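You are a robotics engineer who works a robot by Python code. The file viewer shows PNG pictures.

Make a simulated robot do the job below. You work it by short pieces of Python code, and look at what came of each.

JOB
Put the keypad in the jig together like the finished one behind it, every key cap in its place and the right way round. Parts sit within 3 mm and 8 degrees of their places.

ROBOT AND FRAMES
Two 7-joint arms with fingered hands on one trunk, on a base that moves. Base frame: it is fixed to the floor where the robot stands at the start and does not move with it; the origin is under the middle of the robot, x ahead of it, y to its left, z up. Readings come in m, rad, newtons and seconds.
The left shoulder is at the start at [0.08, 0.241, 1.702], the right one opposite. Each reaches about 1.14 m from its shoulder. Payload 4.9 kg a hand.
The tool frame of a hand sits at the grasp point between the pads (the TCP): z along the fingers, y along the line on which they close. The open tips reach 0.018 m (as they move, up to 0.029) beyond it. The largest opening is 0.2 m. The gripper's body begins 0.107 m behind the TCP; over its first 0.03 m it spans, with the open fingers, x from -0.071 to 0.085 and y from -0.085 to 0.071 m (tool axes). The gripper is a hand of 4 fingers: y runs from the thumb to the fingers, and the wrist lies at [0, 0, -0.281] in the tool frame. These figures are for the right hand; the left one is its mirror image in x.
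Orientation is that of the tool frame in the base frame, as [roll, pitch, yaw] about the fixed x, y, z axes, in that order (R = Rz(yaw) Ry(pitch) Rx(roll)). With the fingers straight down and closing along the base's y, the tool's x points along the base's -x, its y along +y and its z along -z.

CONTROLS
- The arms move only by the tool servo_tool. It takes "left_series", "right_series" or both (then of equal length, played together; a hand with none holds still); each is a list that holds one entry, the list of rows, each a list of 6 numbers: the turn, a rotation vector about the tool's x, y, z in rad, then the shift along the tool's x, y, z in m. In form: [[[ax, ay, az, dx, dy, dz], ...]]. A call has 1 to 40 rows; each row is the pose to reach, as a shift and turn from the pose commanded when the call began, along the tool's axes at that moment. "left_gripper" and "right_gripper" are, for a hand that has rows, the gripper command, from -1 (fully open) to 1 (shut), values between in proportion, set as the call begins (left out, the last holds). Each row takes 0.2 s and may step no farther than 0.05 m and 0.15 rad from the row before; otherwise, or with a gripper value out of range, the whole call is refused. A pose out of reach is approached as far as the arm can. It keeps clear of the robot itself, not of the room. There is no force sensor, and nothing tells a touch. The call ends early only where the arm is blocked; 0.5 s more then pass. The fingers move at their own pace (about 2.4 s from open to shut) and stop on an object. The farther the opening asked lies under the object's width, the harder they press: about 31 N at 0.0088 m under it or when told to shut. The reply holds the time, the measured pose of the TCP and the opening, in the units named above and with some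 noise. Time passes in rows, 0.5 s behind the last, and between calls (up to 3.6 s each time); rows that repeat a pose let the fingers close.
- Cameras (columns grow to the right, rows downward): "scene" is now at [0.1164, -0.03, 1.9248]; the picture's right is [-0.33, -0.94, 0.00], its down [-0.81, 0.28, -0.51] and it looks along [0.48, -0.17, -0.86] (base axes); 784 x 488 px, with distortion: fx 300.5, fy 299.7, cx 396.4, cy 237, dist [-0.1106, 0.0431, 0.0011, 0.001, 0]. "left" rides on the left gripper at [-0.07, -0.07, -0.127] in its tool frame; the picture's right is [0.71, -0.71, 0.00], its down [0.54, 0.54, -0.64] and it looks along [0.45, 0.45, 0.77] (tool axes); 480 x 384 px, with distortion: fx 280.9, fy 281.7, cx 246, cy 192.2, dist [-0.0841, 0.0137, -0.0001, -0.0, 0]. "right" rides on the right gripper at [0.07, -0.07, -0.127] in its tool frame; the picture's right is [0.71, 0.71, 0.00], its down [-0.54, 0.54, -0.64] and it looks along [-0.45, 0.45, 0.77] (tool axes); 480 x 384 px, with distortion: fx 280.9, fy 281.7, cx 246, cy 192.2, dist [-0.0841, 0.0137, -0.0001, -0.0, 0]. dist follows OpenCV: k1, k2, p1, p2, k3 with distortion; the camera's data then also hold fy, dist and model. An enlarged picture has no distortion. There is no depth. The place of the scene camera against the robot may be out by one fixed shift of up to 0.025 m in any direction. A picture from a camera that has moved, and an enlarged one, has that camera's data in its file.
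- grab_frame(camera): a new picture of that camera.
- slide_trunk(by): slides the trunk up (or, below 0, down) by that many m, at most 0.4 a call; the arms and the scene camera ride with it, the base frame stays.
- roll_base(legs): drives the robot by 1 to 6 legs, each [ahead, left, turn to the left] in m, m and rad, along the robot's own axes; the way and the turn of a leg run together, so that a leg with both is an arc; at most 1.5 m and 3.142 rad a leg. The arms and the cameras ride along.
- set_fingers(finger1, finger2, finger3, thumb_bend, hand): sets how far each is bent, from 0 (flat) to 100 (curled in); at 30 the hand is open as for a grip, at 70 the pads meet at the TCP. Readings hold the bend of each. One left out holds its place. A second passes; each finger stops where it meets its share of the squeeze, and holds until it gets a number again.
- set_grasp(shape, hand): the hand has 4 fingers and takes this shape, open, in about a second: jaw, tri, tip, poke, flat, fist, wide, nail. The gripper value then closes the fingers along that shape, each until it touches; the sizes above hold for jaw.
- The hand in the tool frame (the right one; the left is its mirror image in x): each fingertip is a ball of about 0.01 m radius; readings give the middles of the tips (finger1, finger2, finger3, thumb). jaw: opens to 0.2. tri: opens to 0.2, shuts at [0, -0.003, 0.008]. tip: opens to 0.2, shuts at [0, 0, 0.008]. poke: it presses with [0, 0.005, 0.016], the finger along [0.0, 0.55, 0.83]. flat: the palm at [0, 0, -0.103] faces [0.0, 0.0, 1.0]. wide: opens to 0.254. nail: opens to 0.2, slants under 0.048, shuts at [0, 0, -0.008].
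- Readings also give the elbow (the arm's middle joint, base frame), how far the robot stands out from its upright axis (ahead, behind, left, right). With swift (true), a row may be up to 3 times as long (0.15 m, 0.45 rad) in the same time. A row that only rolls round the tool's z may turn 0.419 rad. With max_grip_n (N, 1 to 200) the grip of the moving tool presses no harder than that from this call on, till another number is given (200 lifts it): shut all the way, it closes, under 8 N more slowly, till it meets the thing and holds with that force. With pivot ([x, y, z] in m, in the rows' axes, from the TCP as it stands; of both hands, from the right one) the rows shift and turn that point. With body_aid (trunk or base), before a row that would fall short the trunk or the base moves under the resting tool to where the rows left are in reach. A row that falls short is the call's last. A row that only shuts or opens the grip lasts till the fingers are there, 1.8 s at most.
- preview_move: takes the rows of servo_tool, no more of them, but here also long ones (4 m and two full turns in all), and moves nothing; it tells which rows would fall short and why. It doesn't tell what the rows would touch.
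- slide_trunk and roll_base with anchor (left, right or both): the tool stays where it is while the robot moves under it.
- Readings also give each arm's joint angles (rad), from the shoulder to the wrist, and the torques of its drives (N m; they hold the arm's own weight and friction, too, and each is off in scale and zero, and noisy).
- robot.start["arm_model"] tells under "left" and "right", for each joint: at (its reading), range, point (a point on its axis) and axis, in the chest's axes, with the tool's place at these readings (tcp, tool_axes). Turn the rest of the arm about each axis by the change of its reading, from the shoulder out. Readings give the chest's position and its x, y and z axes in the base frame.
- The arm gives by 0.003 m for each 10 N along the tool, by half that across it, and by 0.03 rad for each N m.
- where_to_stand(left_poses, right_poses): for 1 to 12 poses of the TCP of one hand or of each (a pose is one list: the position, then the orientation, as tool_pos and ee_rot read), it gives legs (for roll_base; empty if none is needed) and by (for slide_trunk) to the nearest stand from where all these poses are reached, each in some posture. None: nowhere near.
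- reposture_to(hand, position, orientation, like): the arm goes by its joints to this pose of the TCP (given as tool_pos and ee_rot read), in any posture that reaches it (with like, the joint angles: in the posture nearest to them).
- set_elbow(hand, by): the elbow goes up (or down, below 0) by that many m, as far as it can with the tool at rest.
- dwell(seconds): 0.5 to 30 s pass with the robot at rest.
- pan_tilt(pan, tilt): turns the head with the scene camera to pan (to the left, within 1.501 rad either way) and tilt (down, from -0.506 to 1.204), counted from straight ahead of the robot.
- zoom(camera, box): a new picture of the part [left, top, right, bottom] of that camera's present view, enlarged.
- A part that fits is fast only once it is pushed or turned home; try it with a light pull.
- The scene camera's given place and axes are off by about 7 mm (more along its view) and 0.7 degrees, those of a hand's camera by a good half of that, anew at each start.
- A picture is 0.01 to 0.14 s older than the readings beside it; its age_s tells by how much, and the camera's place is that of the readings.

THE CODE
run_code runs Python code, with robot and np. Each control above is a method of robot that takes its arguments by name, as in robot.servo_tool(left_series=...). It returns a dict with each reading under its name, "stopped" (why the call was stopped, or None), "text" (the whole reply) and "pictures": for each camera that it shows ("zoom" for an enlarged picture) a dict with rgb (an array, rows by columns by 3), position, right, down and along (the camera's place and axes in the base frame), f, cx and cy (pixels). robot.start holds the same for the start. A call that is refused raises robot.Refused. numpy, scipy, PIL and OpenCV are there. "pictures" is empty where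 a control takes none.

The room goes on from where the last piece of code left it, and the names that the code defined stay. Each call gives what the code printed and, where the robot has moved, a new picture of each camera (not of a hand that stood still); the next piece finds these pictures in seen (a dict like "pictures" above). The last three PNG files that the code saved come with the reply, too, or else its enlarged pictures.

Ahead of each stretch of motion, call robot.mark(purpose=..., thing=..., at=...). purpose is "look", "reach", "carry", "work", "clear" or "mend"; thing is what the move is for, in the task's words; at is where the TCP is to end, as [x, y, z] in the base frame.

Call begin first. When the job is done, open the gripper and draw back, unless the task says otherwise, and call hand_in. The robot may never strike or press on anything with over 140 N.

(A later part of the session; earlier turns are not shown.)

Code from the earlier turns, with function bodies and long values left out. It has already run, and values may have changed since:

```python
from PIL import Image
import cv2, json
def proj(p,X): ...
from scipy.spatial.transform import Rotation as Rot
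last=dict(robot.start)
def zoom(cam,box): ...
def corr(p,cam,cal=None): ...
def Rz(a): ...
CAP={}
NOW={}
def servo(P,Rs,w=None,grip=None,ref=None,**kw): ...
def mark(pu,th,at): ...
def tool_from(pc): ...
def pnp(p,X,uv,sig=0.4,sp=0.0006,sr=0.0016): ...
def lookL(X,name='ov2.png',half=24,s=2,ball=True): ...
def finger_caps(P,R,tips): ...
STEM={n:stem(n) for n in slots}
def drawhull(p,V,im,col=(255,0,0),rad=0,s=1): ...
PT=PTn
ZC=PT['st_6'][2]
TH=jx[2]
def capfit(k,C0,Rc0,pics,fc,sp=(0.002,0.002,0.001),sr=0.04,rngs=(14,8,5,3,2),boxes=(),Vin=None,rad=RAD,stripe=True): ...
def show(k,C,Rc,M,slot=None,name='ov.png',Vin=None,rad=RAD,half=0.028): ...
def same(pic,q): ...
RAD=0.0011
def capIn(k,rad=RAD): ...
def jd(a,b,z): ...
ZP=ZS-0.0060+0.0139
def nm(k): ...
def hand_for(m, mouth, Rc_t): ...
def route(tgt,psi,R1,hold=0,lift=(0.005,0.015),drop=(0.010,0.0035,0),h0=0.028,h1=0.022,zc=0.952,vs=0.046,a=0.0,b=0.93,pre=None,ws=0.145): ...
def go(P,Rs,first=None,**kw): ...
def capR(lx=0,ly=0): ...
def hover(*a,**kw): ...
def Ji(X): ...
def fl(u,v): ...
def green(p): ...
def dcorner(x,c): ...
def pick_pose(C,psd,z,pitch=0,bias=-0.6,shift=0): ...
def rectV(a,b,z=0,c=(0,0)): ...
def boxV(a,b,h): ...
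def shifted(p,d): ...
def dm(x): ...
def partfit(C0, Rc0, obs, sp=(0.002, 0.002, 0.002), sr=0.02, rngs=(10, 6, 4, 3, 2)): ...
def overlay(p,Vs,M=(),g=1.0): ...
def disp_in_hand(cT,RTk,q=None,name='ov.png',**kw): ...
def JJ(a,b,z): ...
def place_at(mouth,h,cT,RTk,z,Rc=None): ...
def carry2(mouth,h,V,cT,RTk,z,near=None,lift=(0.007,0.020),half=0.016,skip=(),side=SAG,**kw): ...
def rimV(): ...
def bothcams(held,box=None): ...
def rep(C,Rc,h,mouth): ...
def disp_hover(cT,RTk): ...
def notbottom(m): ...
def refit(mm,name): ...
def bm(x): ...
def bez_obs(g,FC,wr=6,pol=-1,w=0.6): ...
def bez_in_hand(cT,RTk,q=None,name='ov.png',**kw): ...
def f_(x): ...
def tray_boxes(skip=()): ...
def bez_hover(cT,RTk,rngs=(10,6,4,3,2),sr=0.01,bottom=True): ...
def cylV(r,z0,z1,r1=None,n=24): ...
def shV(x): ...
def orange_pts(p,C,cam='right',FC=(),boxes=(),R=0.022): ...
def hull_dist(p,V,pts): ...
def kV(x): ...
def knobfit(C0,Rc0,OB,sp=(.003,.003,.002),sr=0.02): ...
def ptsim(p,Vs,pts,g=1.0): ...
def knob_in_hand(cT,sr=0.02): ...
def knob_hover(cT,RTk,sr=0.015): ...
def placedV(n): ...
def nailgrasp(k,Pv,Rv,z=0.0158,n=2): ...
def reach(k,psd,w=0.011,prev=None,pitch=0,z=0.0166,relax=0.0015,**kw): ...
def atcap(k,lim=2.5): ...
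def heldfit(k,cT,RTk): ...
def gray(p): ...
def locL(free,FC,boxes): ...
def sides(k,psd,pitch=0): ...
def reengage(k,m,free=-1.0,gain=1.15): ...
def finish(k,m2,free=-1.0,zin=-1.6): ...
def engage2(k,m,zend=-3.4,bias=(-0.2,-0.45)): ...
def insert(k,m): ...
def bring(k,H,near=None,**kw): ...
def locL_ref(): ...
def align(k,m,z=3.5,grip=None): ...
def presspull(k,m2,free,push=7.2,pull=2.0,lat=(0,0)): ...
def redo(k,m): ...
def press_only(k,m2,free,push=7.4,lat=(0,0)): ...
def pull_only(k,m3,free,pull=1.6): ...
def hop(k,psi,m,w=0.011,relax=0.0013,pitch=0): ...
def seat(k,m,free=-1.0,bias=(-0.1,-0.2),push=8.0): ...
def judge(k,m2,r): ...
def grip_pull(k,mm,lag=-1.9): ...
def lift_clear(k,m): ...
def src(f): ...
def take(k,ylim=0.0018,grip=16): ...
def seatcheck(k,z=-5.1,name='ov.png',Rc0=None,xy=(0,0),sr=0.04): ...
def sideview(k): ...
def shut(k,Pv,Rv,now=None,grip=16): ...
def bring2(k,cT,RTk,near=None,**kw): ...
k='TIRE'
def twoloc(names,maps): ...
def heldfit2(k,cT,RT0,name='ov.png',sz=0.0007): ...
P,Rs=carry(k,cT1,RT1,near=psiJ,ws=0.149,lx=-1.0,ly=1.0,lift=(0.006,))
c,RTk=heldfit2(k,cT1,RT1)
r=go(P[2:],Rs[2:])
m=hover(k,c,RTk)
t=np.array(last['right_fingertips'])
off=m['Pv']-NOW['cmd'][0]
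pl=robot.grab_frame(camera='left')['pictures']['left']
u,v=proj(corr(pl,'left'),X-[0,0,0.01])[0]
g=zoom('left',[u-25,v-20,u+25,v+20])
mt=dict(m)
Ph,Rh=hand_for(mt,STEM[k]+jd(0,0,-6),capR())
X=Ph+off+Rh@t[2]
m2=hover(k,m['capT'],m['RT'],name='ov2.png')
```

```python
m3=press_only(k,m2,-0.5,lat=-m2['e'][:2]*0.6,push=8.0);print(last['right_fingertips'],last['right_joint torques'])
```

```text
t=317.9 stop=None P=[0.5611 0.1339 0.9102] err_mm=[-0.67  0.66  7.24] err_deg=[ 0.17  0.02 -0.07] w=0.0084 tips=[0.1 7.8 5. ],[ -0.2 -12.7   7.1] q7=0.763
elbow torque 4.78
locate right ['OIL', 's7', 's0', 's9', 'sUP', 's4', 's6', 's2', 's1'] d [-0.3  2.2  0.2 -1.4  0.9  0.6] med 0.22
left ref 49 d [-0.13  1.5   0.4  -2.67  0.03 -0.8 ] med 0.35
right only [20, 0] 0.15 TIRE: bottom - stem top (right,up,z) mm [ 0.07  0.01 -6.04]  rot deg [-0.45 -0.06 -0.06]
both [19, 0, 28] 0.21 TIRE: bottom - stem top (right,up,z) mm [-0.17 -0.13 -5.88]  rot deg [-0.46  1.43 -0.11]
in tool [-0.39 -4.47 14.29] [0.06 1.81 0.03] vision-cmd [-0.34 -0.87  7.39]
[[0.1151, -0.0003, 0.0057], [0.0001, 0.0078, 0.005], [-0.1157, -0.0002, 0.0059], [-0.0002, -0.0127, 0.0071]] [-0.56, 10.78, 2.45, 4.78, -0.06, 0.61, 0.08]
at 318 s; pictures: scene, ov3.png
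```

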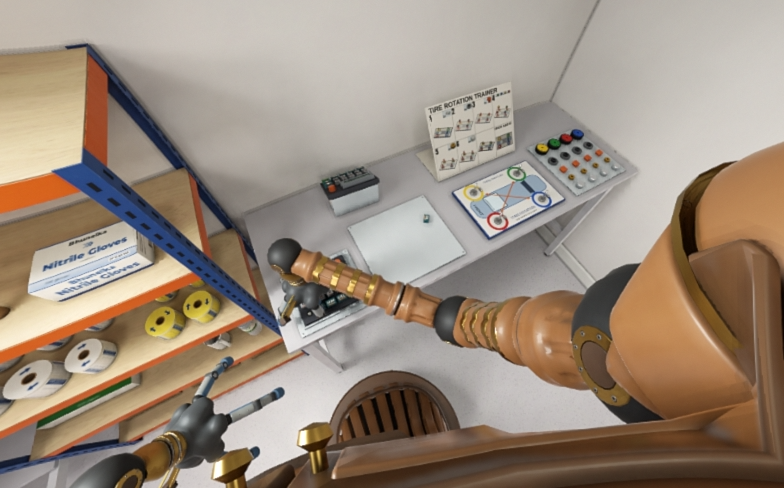

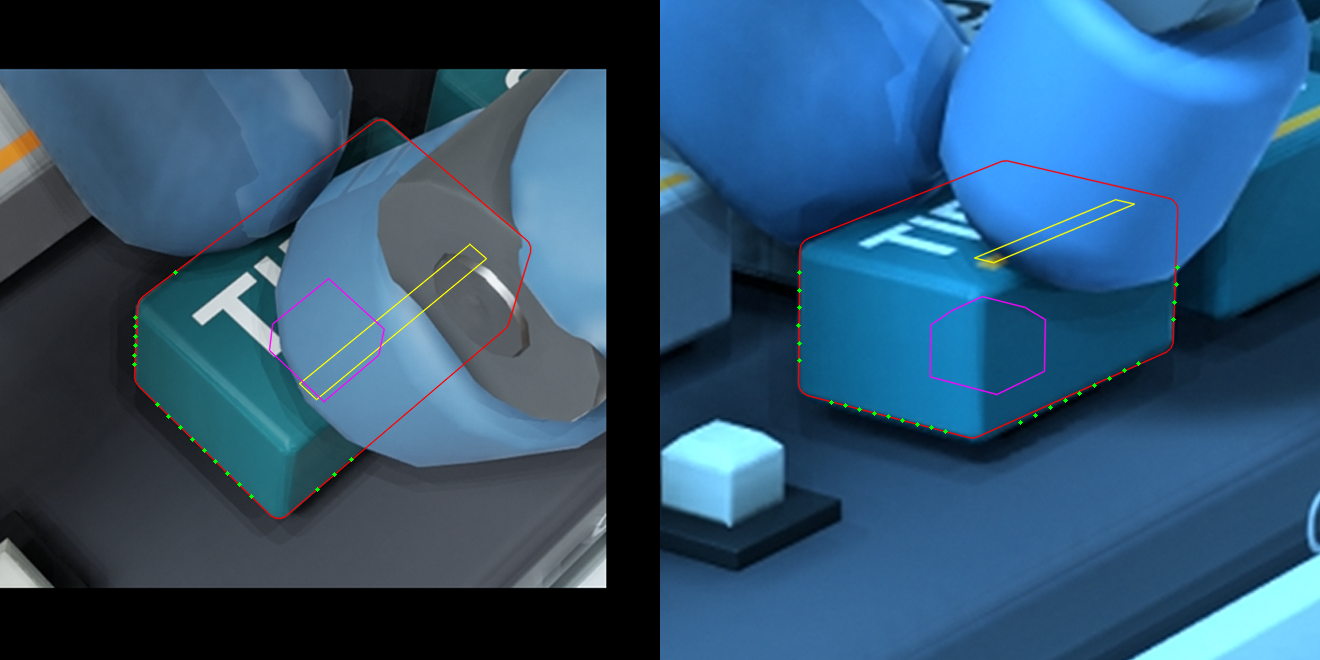

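```python
m=pull_only(k,m3,-0.5,pull=1.3)
```

```text
t=318.6 stop=None P=[0.561  0.1338 0.9104] err_mm=[-0.73  0.59 -1.7 ] err_deg=[ 0.18  0.05 -0.06] w=0.0084 tips=[0.1 7.8 5. ],[ -0.2 -12.7   7.1] q7=0.761
locate right ['OIL', 's7', 's0', 's9', 'sUP', 's4', 's6', 's2', 's1'] d [-0.4  1.1 -0.7 -1.1  0.8  0.7] med 0.21
left ref 59 d [ 0.86  1.21 -1.26 -1.91  0.2  -0.23] med 0.19
right only [20, 0] 0.07 TIRE: bottom - stem top (right,up,z) mm [-0.13 -0.1  -5.74]  rot deg [-0.58  0.66  0.05]
both [19, 0, 28] 0.29 TIRE: bottom - stem top (right,up,z) mm [-0.17 -0.13 -5.86]  rot deg [-0.61  1.34 -0.13]
in tool [-0.35 -4.41 14.39] [-0.06 -0.04 -0.03] vision-cmd [-0.32 -0.86 -1.67]
elbow torque 11.87 lag -1.67
t=319.0 stop=None P=[0.5609 0.1338 0.9105] err_mm=[-0.78  0.57 -2.03] err_deg=[ 0.17 -0.01 -0.05] w=0.0079 tips=[0.1 7.8 5. ],[ -0.2 -12.7   7.1] q7=0.761
locate right ['OIL', 's7', 's0', 's9', 'sUP', 's4', 's6', 's2', 's1'] d [-0.2  2.1  1.1 -1.4  0.9  0.7] med 0.21
left ref 60 d [ 0.69  0.92 -1.16 -1.53  0.31 -0.41] med 0.15
right only [20, 0] 0.09 TIRE: bottom - stem top (right,up,z) mm [-0.19 -0.13 -5.61]  rot deg [-0.46  0.92  0.12]
both [19, 0, 28] 0.22 TIRE: bottom - stem top (right,up,z) mm [-0.16 -0.09 -5.88]  rot deg [-0.52  1.48  0.06]
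in tool [-0.34 -4.26 14.52] [-0.11  0.04  0.2 ] vision-cmd [-0.46 -0.96 -1.97]
elbow torque 13.89 lag -1.97
TIRE HOME, holds
at 319 s; pictures: scene, ov3.png
```

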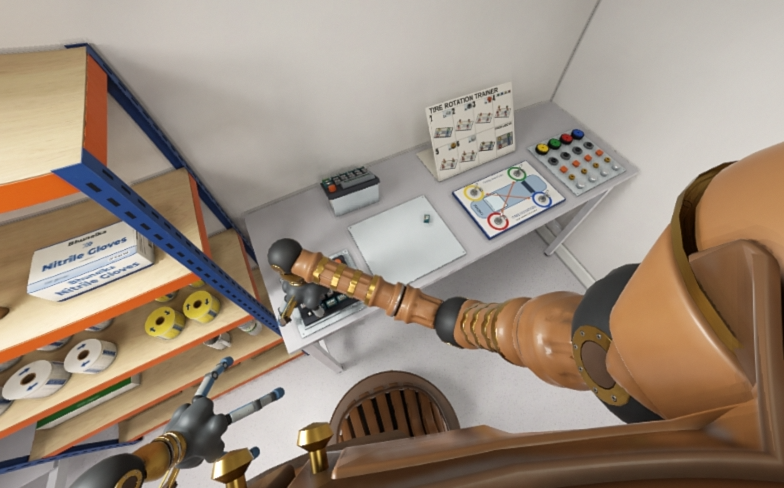

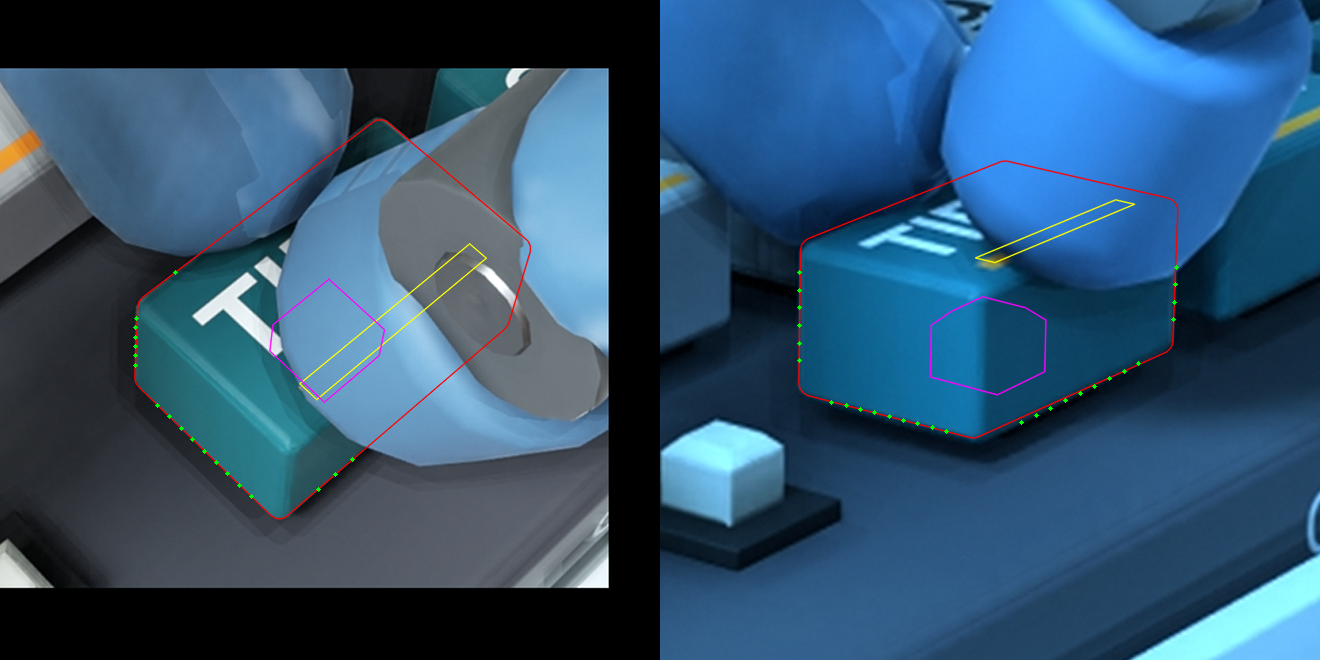

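```python
c0,R0=NOW['cmd'];t=c0+[0,0,0.0004];mark('work',nm(k),t);r=servo([t],[R0],ref=NOW['cmd']);m=hover(k,m['capT'],m['RT'],name='ov3.png');print(r['right_joint torques'])
```

```text
t=319.5 stop=None P=[0.5616 0.133  0.9098] err_mm=[-0.11 -0.28 -3.18] err_deg=[ 0.17  0.11 -0.02] w=0.0078 tips=[0.1 7.8 5. ],[ -0.2 -12.7   7.1] q7=0.759
locate right ['OIL', 's7', 's0', 's9', 'sUP', 's4', 's6', 's2', 's1'] d [-1.4  2.2  1.7 -1.1  0.4 -0.5] med 0.23
left ref 58 d [ 0.23  1.07 -0.14 -1.76  0.18 -0.33] med 0.21
right only [20, 0] 0.07 TIRE: bottom - stem top (right,up,z) mm [-0.09 -0.08 -5.75]  rot deg [-0.66  0.6   0.09]
both [19, 0, 28] 0.28 TIRE: bottom - stem top (right,up,z) mm [-0.16 -0.09 -5.87]  rot deg [-0.74  1.51 -0.07]
in tool [-0.34 -4.33 14.61] [-0.17  0.03 -0.14] vision-cmd [-0.31 -0.94 -2.29]
[1.26, 18.3, 4.94, 14.38, -0.19, -0.38, 0.04]
at 319 s; pictures: scene, ov3.png
```

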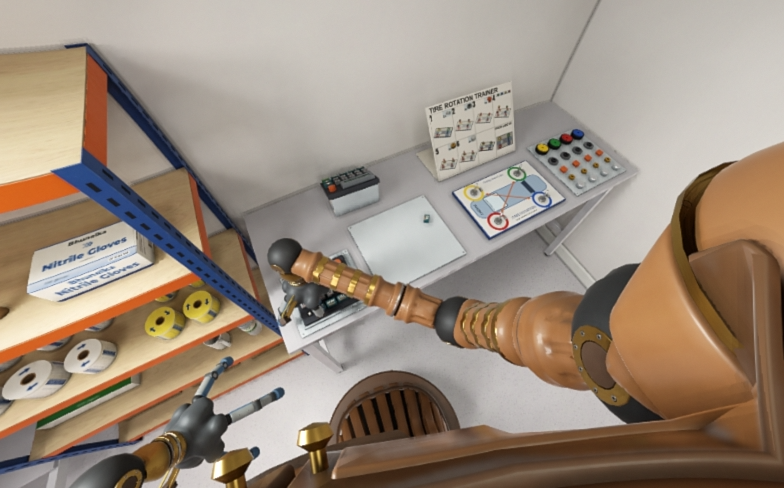

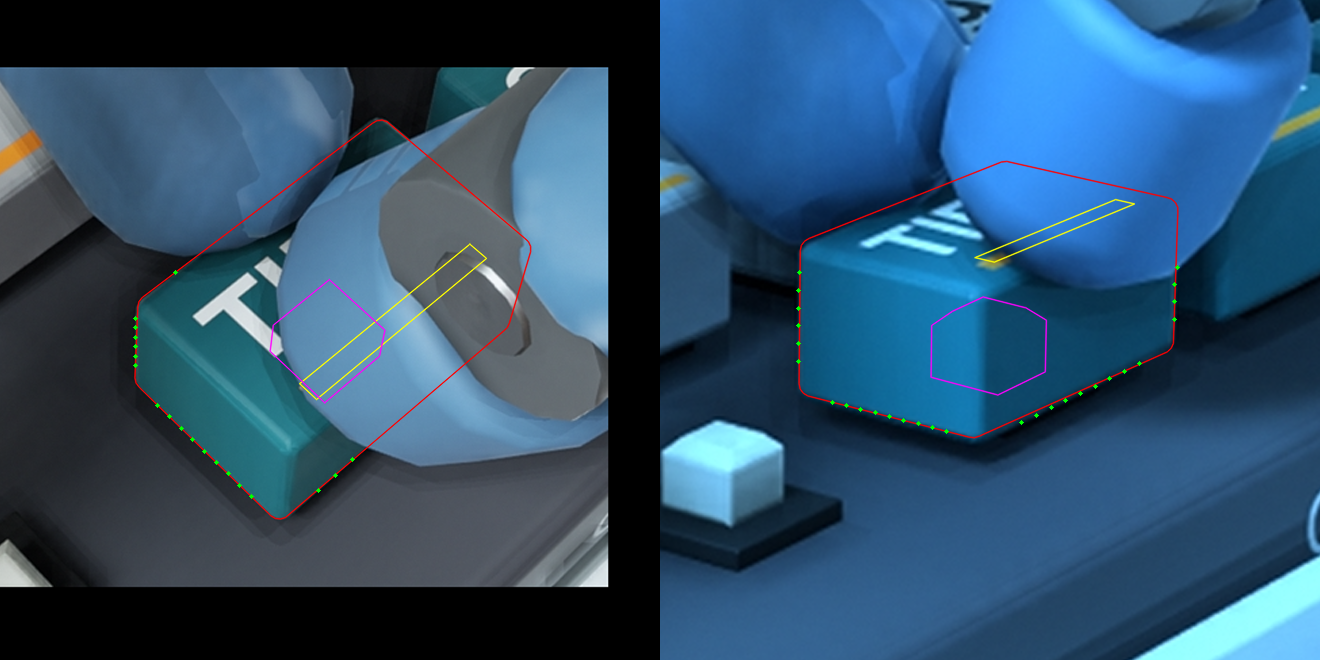

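```python
print([a for a in PT if not a.startswith('st_')]);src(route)
k='OIL';psd=np.degrees(CAP[k][2])-270;print(psd,sides(k,psd))
```

```text
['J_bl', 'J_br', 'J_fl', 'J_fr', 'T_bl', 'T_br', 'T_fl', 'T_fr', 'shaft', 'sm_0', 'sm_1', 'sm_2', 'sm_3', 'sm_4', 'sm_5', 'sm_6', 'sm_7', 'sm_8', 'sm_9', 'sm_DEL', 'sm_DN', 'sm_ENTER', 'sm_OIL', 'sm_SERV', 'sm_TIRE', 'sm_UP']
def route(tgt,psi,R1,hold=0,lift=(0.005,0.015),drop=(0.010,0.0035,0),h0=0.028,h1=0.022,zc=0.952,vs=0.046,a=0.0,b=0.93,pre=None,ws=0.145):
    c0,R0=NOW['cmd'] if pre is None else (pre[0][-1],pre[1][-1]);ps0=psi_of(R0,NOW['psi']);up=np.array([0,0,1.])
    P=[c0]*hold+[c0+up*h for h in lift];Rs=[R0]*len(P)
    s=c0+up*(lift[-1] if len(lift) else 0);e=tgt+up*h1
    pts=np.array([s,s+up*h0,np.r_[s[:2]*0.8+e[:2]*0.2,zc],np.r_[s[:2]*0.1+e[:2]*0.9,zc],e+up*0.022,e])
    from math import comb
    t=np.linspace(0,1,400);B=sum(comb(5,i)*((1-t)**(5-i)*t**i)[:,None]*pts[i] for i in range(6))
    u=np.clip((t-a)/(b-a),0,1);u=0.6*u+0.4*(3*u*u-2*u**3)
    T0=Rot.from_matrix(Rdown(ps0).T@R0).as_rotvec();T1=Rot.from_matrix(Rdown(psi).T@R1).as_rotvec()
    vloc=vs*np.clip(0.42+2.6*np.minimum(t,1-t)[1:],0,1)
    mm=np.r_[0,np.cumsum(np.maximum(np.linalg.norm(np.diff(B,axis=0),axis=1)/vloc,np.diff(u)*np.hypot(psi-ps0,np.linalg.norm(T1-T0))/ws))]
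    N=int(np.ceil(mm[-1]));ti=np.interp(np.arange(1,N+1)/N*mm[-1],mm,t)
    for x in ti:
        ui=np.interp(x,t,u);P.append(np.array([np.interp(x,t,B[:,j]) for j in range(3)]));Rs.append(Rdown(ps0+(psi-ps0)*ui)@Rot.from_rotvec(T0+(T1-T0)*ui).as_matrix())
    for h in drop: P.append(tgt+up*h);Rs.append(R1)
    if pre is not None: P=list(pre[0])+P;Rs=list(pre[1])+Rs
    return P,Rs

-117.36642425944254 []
at 319 s; pictures: none, as the robot has not moved
```

```python
c0,R0=NOW['cmd'];ey=R0[:,1]*[1,1,0];up=np.array([0,0,1.])
pre=[c0-ey*0.0006-up*0.001,c0-ey*0.0018+up*0.0003]
P,Rs,w=reach(k,psd,z=0.0163,w=0.012,pre=(pre,[R0]*2),lift=(0.0055,0.015))
sh=0.0004*Rs[-1][:,1];n=len(P);P=[p+sh*np.clip((i-4)/(n-8),0,1) for i,p in enumerate(P)]
mark('reach',nm(k),P[-1]);r=go(P[:-2],Rs[:-2],w=0.0075);CAP0=CAP[k].copy()
print({a:PT[a] for a in PT if a.startswith('T_')})
pic=robot.grab_frame(camera='right')['pictures']['right'];q=corr(pic,'right');print({a:proj(q,PT[a])[0].round(1) for a in PT if a.startswith('T_')})
ok,Pv,Rv=atcap(k);sideview(k)
```

```text
23 rows; near: {}
every row is in reach
t=324.1 stop=None P=[ 0.7811 -0.3157  0.8977] err_mm=[-3.05 -1.72  0.1 ] err_deg=[ 0.21 -0.18 -0.02] w=0.0079 tips=[-0.3 14.3  8.1],[ -0.3 -13.1   7.7] q7=1.983
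{'T_bl': array([ 0.8366, -0.0318,  0.8584]), 'T_br': array([ 0.8903, -0.3408,  0.8584]), 'T_fl': array([ 0.5571, -0.0803,  0.8584]), 'T_fr': array([ 0.6109, -0.389 ,  0.8584])}
{'T_bl': array([-554. , -238.8]), 'T_br': array([364.4, -16.1]), 'T_fl': array([-21.3, 267. ]), 'T_fr': array([263.3, 295.7])}
seen [] off [] rms None vision-cmd [-3.05 -1.72  0.1 ]
[29, 4] 0.22 cap vs map [-0.54 -0.99  0.  ] [-0.3 -1.   0.2] in tool [ 1.39 -1.2  25.61]
at 324 s; pictures: scene, right, ov2.png, ov.png, ov3.png
```

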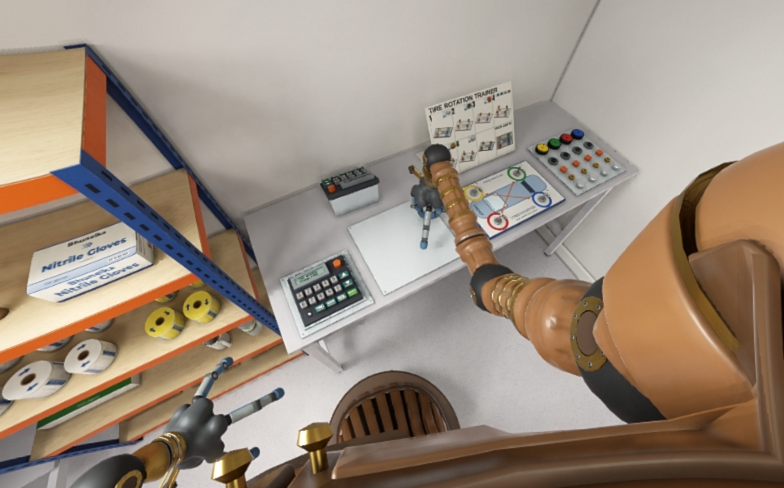

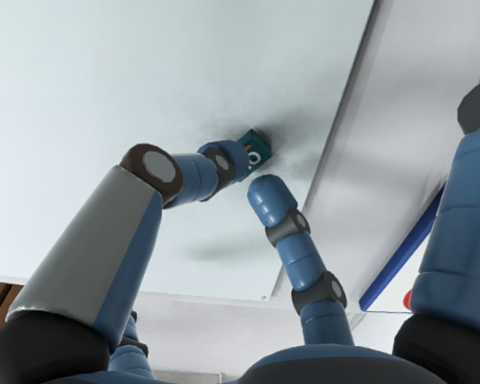

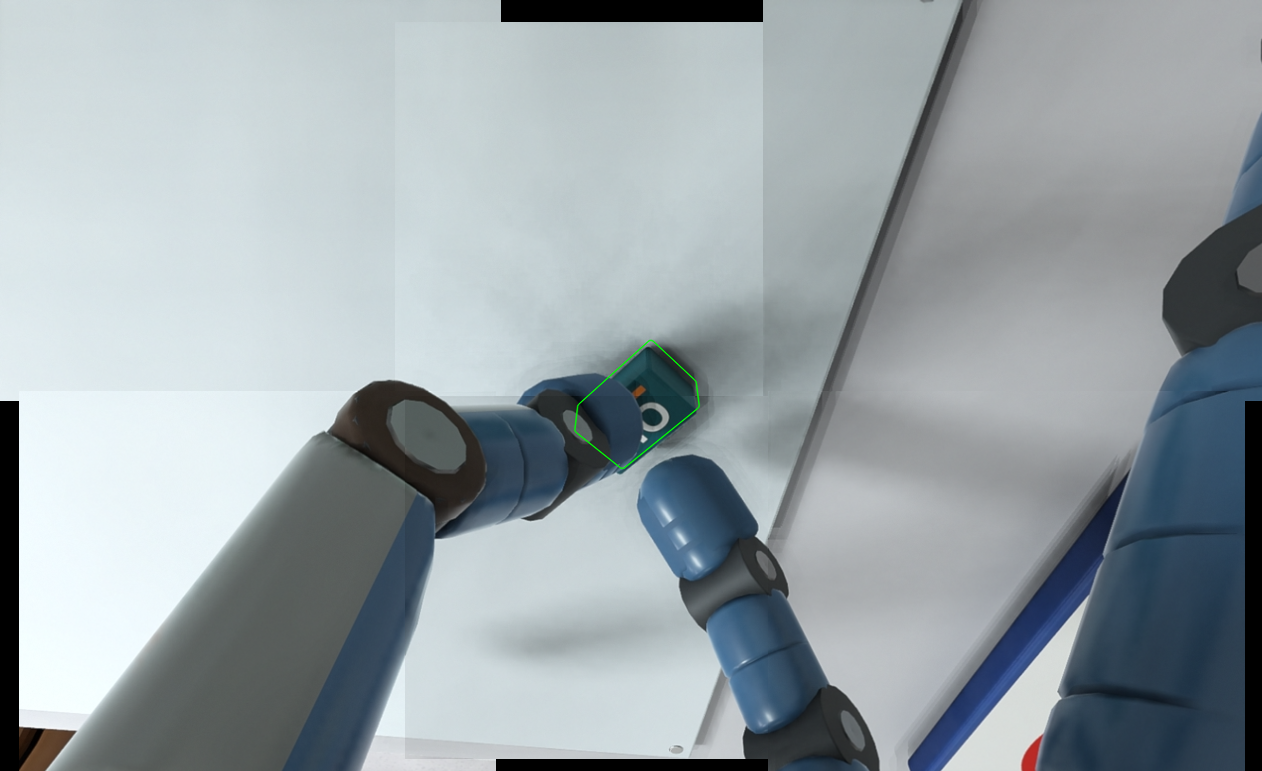

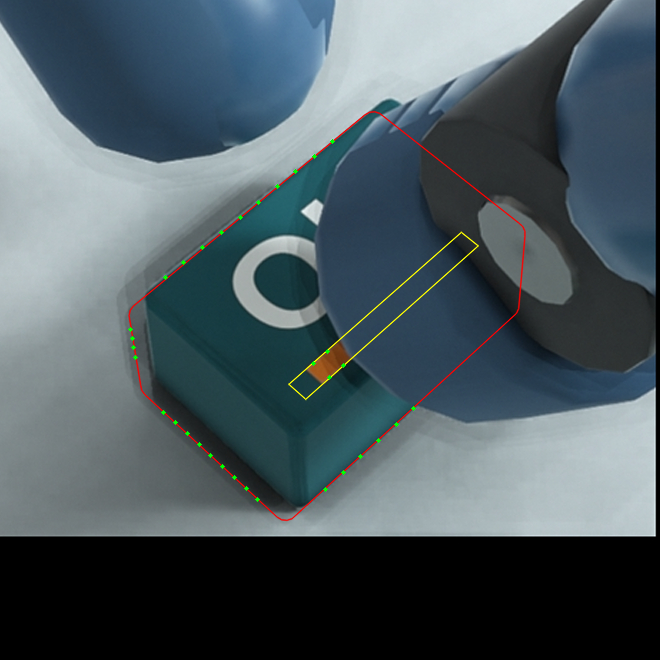

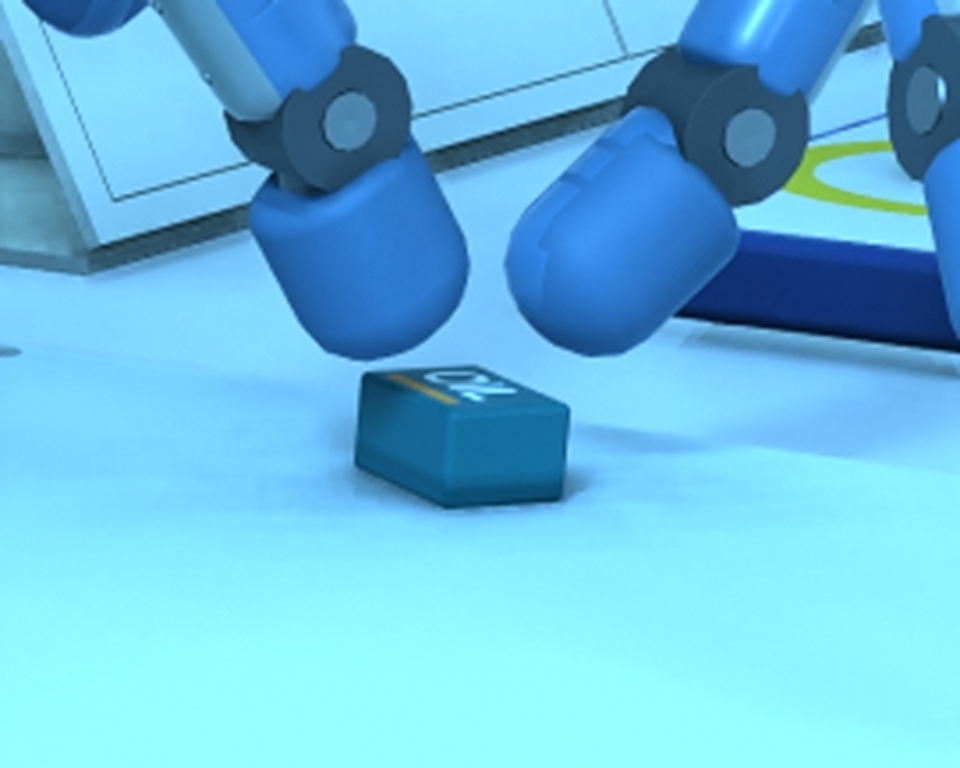

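```python
def screw(q,name,half=12):
    u,v=proj(q,PT[name])[0];gb=same(zoom('right',[u-half*1.25,v-half,u+half*1.25,v+half]),q);a,b=proj(gb,PT[name])[0]
    g=cv2.cvtColor(gb['rgb'],cv2.COLOR_RGB2GRAY).astype(float);R=28;x0,y0=int(a)-R,int(b)-R;sub=g[y0:y0+2*R,x0:x0+2*R]
    bg=np.median(sub);mk=(np.abs(sub-bg)>14).astype(np.uint8);mk=cv2.morphologyEx(mk,cv2.MORPH_CLOSE,np.ones((5,5),np.uint8))
    n,lab,st,cen=cv2.connectedComponentsWithStats(mk);i=min(range(1,n),key=lambda i:np.linalg.norm(cen[i]-R)+(100 if st[i,4]<20 else 0))
    c=np.array([st[i,0]+st[i,2]/2-0.5+x0,st[i,1]+st[i,3]/2-0.5+y0]);im=gb['rgb'].copy()
    cv2.drawMarker(im,(int(round(c[0])),int(round(c[1]))),(255,0,0),0,6,1);cv2.drawMarker(im,(int(round(a)),int(round(b))),(0,255,0),0,6,1)
    Image.fromarray(cv2.resize(im[y0-20:y0+2*R+20,x0-30:x0+2*R+30],None,fx=6,fy=6,interpolation=cv2.INTER_CUBIC)).save('ov2.png')
    d=gb['along']+(c[0]-gb['cx'])/gb['f']*np.array(gb['right'])+(c[1]-gb['cy'])/gb['f']*np.array(gb['down'])
    X=np.array(gb['position'])+d*(PT[name][2]-gb['position'][2])/d[2];print(name,((X-PT[name])*1000).round(2));return proj(q,X)[0]
def oilloc(shift):
    q=corr(robot.grab_frame(camera='right')['pictures']['right'],'right');P_,R_=tool_from(q);FC=finger_caps(P_,R_,last['right_fingertips'])
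    C0=np.r_[CAP0[:2],ZC];u,v=proj(q,C0-[0,0,0.005])[0];gb=same(zoom('right',[u-45,v-36,u+45,v+36]),q)
    C,Rc,M,info=capfit(k,C0+shift,Rz(CAP0[2]),[('right',gb)],FC,rngs=(8,5,3,2),sp=(.002,.002,.00002),sr=0.004,rad=RAD);print(info['n'],info['med'],((C-C0)*1000).round(2));show(k,C,Rc,M,rad=RAD,name='ov.png')
    q2,d,rms=pnp(q,[C0-[0,0,0.005],PT['T_fr']],[proj(q,C-[0,0,0.005])[0],screw(q,'T_fr')]);Pv,Rv=tool_from(q2)
    now=Rv.T@(C0-[0,0,0.0002]-Pv);print('rms',rms,'vision-cmd',((Pv-NOW['cmd'][0])*1000).round(2),'in tool',(now*1000).round(2));return Pv,Rv,now
Pv,Rv,now=oilloc(np.r_[CAP[k][:2]-CAP0[:2],0]-0.0022*NOW['R'][:,0])
print(np.array(last['right_tool_pos'])-NOW['cmd'][0])
```

```text
[30, 3] 0.39 [-2.05 -0.02 -0.  ]
T_fr [-1.98 -0.59  0.  ]
rms 0.27410538418035274 vision-cmd [-1.75 -1.75 -0.59] in tool [ 0.24 -1.76 24.92]
[-0.0009 -0.0006 -0.0009]
at 324 s; pictures: ov.png, ov2.png
```

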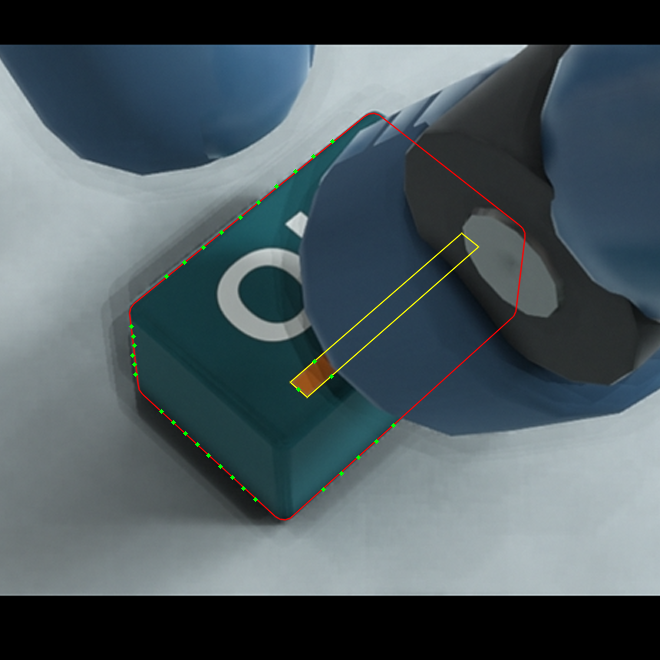

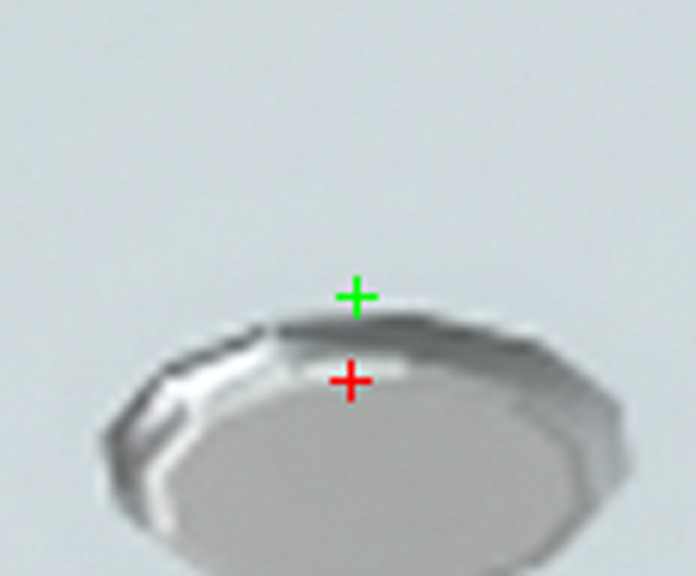

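```python
def screw(q,name,half=24):
    u,v=proj(q,PT[name])[0];gb=same(zoom('right',[u-half*1.25,v-half,u+half*1.25,v+half]),q);a,b=proj(gb,PT[name])[0]
    g=cv2.cvtColor(gb['rgb'],cv2.COLOR_RGB2GRAY).astype(float);R=36;x0,y0=int(a)-R,int(b)-R+6;sub=g[y0:y0+2*R,x0:x0+2*R]
    bg=np.median(sub);mk=(np.abs(sub-bg)>14).astype(np.uint8);mk=cv2.morphologyEx(mk,cv2.MORPH_CLOSE,np.ones((5,5),np.uint8))
    n,lab,st,cen=cv2.connectedComponentsWithStats(mk);i=min(range(1,n),key=lambda i:np.linalg.norm(cen[i]-R)+(100 if st[i,4]<20 else 0))
    c=np.array([st[i,0]+st[i,2]/2-0.5+x0,st[i,1]+st[i,3]/2-0.5+y0]);im=gb['rgb'].copy()
    cv2.drawMarker(im,(int(round(c[0])),int(round(c[1]))),(255,0,0),0,6,1);cv2.drawMarker(im,(int(round(a)),int(round(b))),(0,255,0),0,6,1)
    Image.fromarray(cv2.resize(im[y0-20:y0+2*R+20,x0-30:x0+2*R+30],None,fx=5,fy=5,interpolation=cv2.INTER_CUBIC)).save('ov2.png')
    d=np.array(gb['along'])+(c[0]-gb['cx'])/gb['f']*np.array(gb['right'])+(c[1]-gb['cy'])/gb['f']*np.array(gb['down'])
    X=np.array(gb['position'])+d*(PT[name][2]-gb['position'][2])/d[2];print(name,((X-PT[name])*1000).round(2));return proj(q,X)[0]
Pv,Rv,now=oilloc(np.array([-0.002,0,0]))
# side check: left camera, cap vs fingertip balls
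qL=locL_ref();gl=same(lookL(np.r_[CAP0[:2],ZC+0.004],name=None,half=16),qL);im=gl['rgb'].copy()
drawhull(gl,capIn(k)@Rz(CAP0[2]).T+np.r_[CAP0[:2],ZC],im,rad=RAD,col=(255,0,0))
for i in(1,3):
    X=Pv+Rv@np.array(last['right_fingertips'][i]);u,v=proj(gl,X)[0];rr=0.01*gl['f']/np.linalg.norm(X-gl['position']);cv2.circle(im,(int(u*16),int(v*16)),int(rr*16),(255,255,0),1,cv2.LINE_AA,4)
Image.fromarray(cv2.resize(im[::-1,::-1],None,fx=2,fy=2,interpolation=cv2.INTER_CUBIC)).save('ov3.png')
```

```text
[30, 3] 0.47 [-2.05 -0.01  0.  ]
T_fr [-3.85 -1.44  0.  ]
rms 0.24007295774421053 vision-cmd [-1.84 -1.75 -1.02] in tool [ 0.29 -1.78 24.49]
left ref 93 d [ 0.27 -1.34  1.05 -0.32  0.25 -0.04] med 0.1
at 324 s; pictures: ov.png, ov2.png, ov3.png
```

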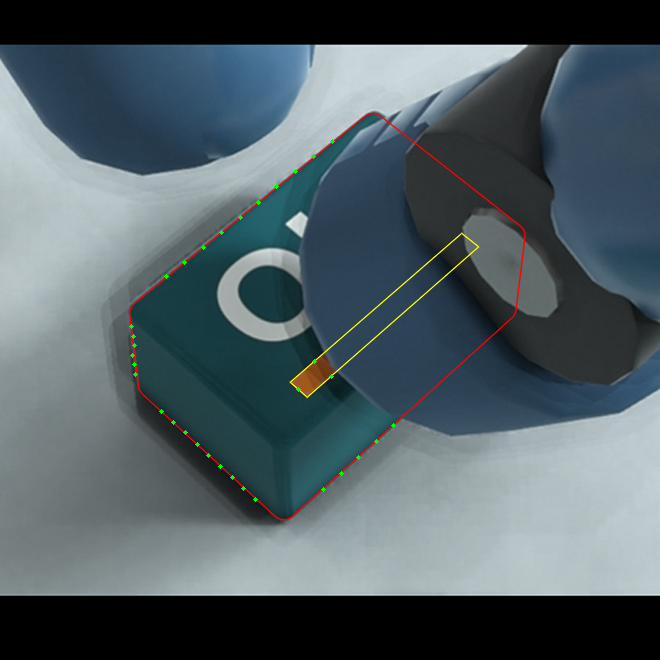

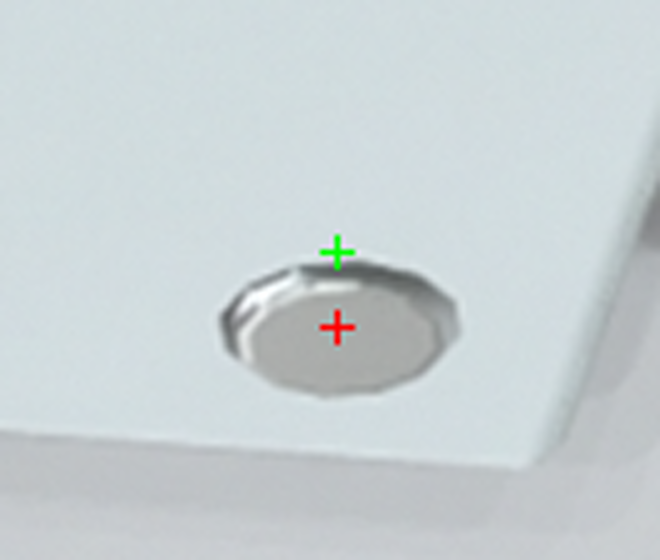

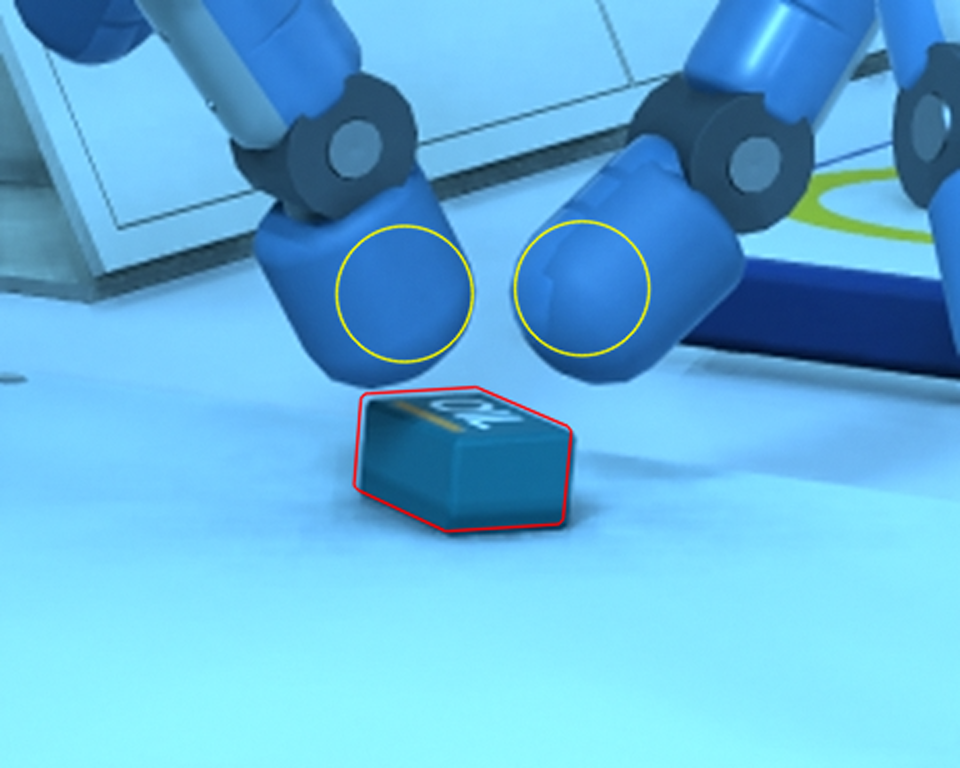

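```python
c0,R0=NOW['cmd'];d=R0@(np.array([0.0003,-0.0017,0.0247])-np.array([0.0,-0.0012,0.0161]))
mark('reach',nm(k),c0+d);r=servo([c0+d*[1,1,0.5],c0+d],[R0]*2,w=0.012,ref=NOW['cmd'])
CAP[k]=CAP0.copy();g=zoom('right',[205,125,295,197])
q=corr(g,'right');P_,R_=tool_from(q);sh0=(P_+R_@np.array([0,-0.0012,0.0165])-np.r_[CAP0[:2],ZC]);dv=(P_+R_@np.array([0,-0.0012,0.0165])-q['position']);sh0=sh0-dv*sh0[2]/dv[2]
Pv,Rv,now=oilloc(sh0);print(np.array(last['right_tool_pos'])-NOW['cmd'][0]);sideview(k)
```

```text
t=325.0 stop=None P=[ 0.7831 -0.3156  0.8877] err_mm=[-1.45 -1.94 -1.3 ] err_deg=[ 0.15 -0.08 -0.16] w=0.0128 tips=[-0.8 16.4  7.9],[ -0.2 -15.7   8.3] q7=1.984
[35, 4] 0.73 [ 0.67 -0.62 -0.  ]
T_fr [1.15 0.54 0.  ]
rms 0.32492226281145553 vision-cmd [-1.81 -1.5  -0.97] in tool [ 0.16 -1.13 15.93]
[-0.0006 -0.0026 -0.0008]
at 325 s; pictures: scene, right, ov.png, ov2.png, ov3.png
```

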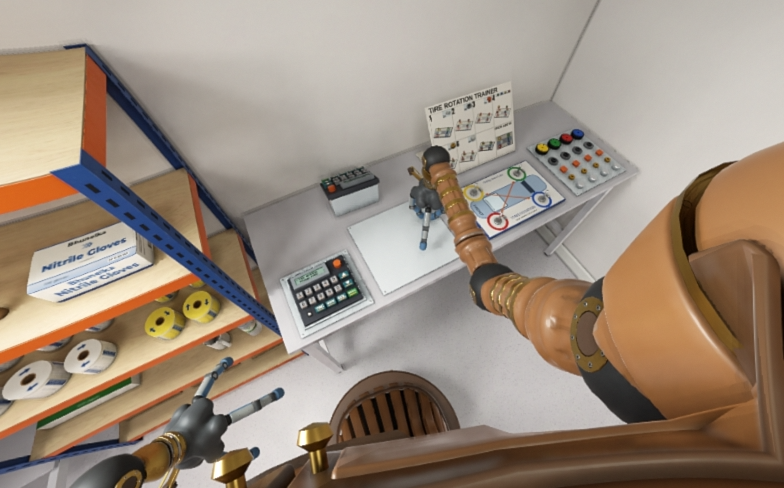

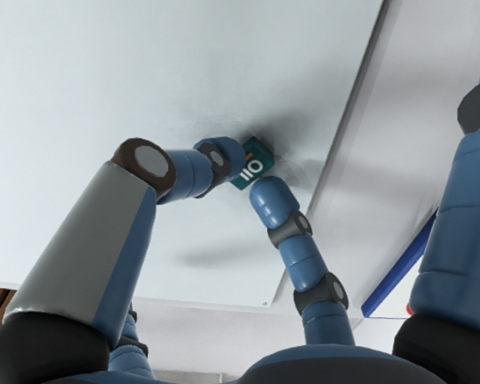

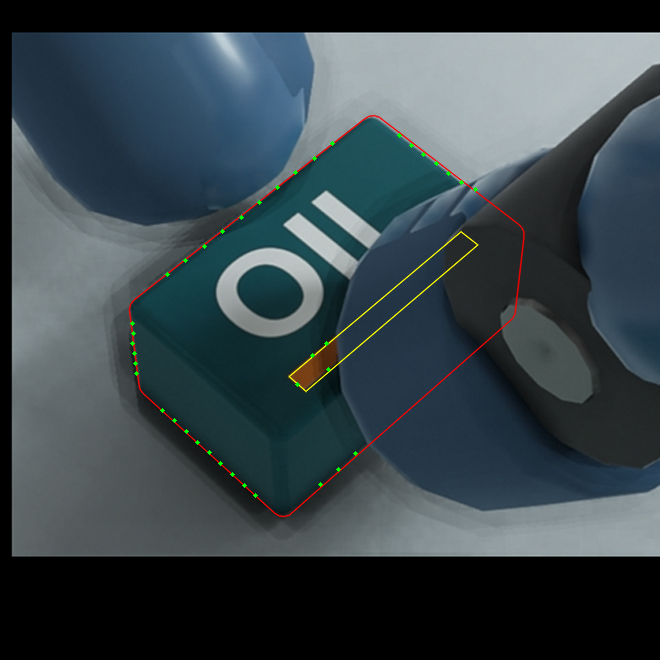

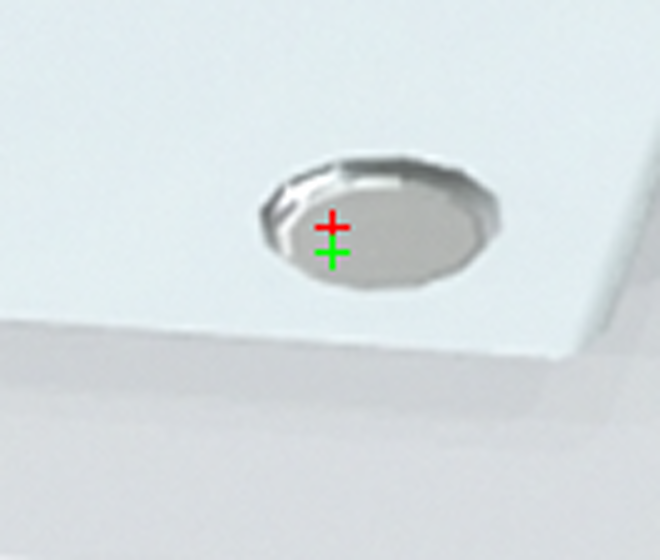

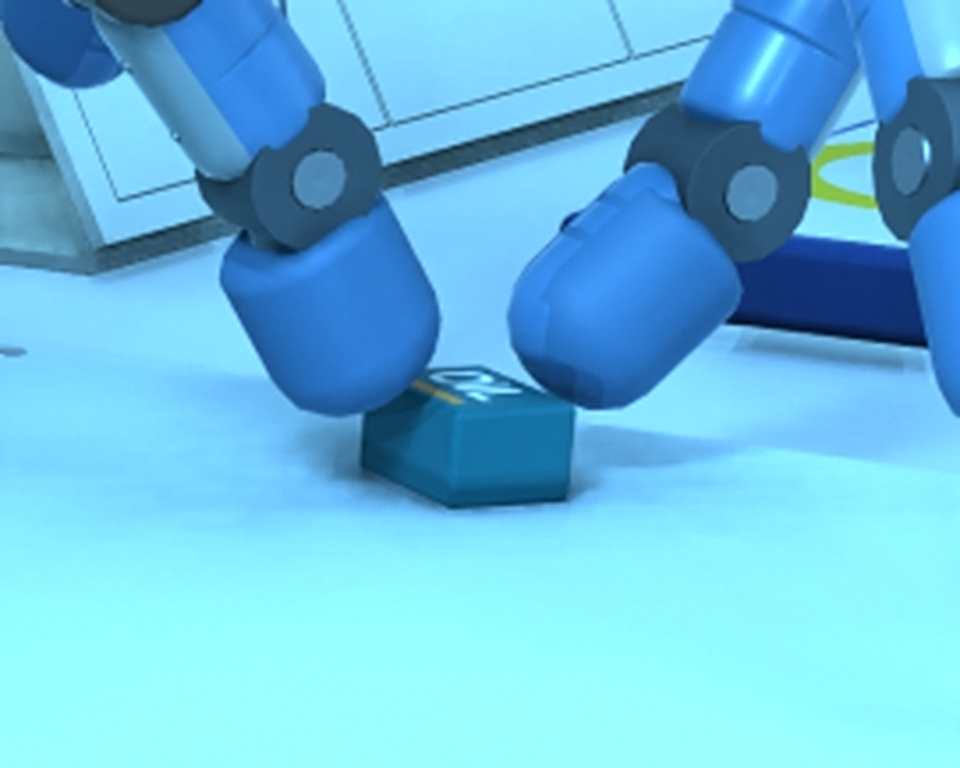

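```python
c0,R0=NOW['cmd'];t=c0+[0,0,0.0002];mark('reach',nm(k),t)
r=servo([t]*2,[R0]*2,w=0.0,grip=16,ref=NOW['cmd']);print(r['right_fingertips'])
RT0=Rv.T@Rz(CAP0[2]);c,RTk=heldfit2(k,np.array([0.0,-0.0016,0.0164]),RT0,sz=0.0004);sideview(k)
```

```text
t=326.1 stop=None P=[ 0.7827 -0.3153  0.8879] err_mm=[-1.87 -1.66 -1.28] err_deg=[ 0.13 -0.07 -0.17] w=0.0025 tips=[-0.3 11.   8.1],[ 0.5 -8.9  6.5] q7=1.986
[[0.136, -0.0003, -0.0055], [-0.0003, 0.011, 0.0081], [-0.1396, -0.0002, -0.0088], [0.0005, -0.0089, 0.0065]]
[21, 0] 0.1 [-0.15 -1.05 16.36] [1.8 0.1 0.5]
at 326 s; pictures: scene, right, ov.png, ov3.png
```

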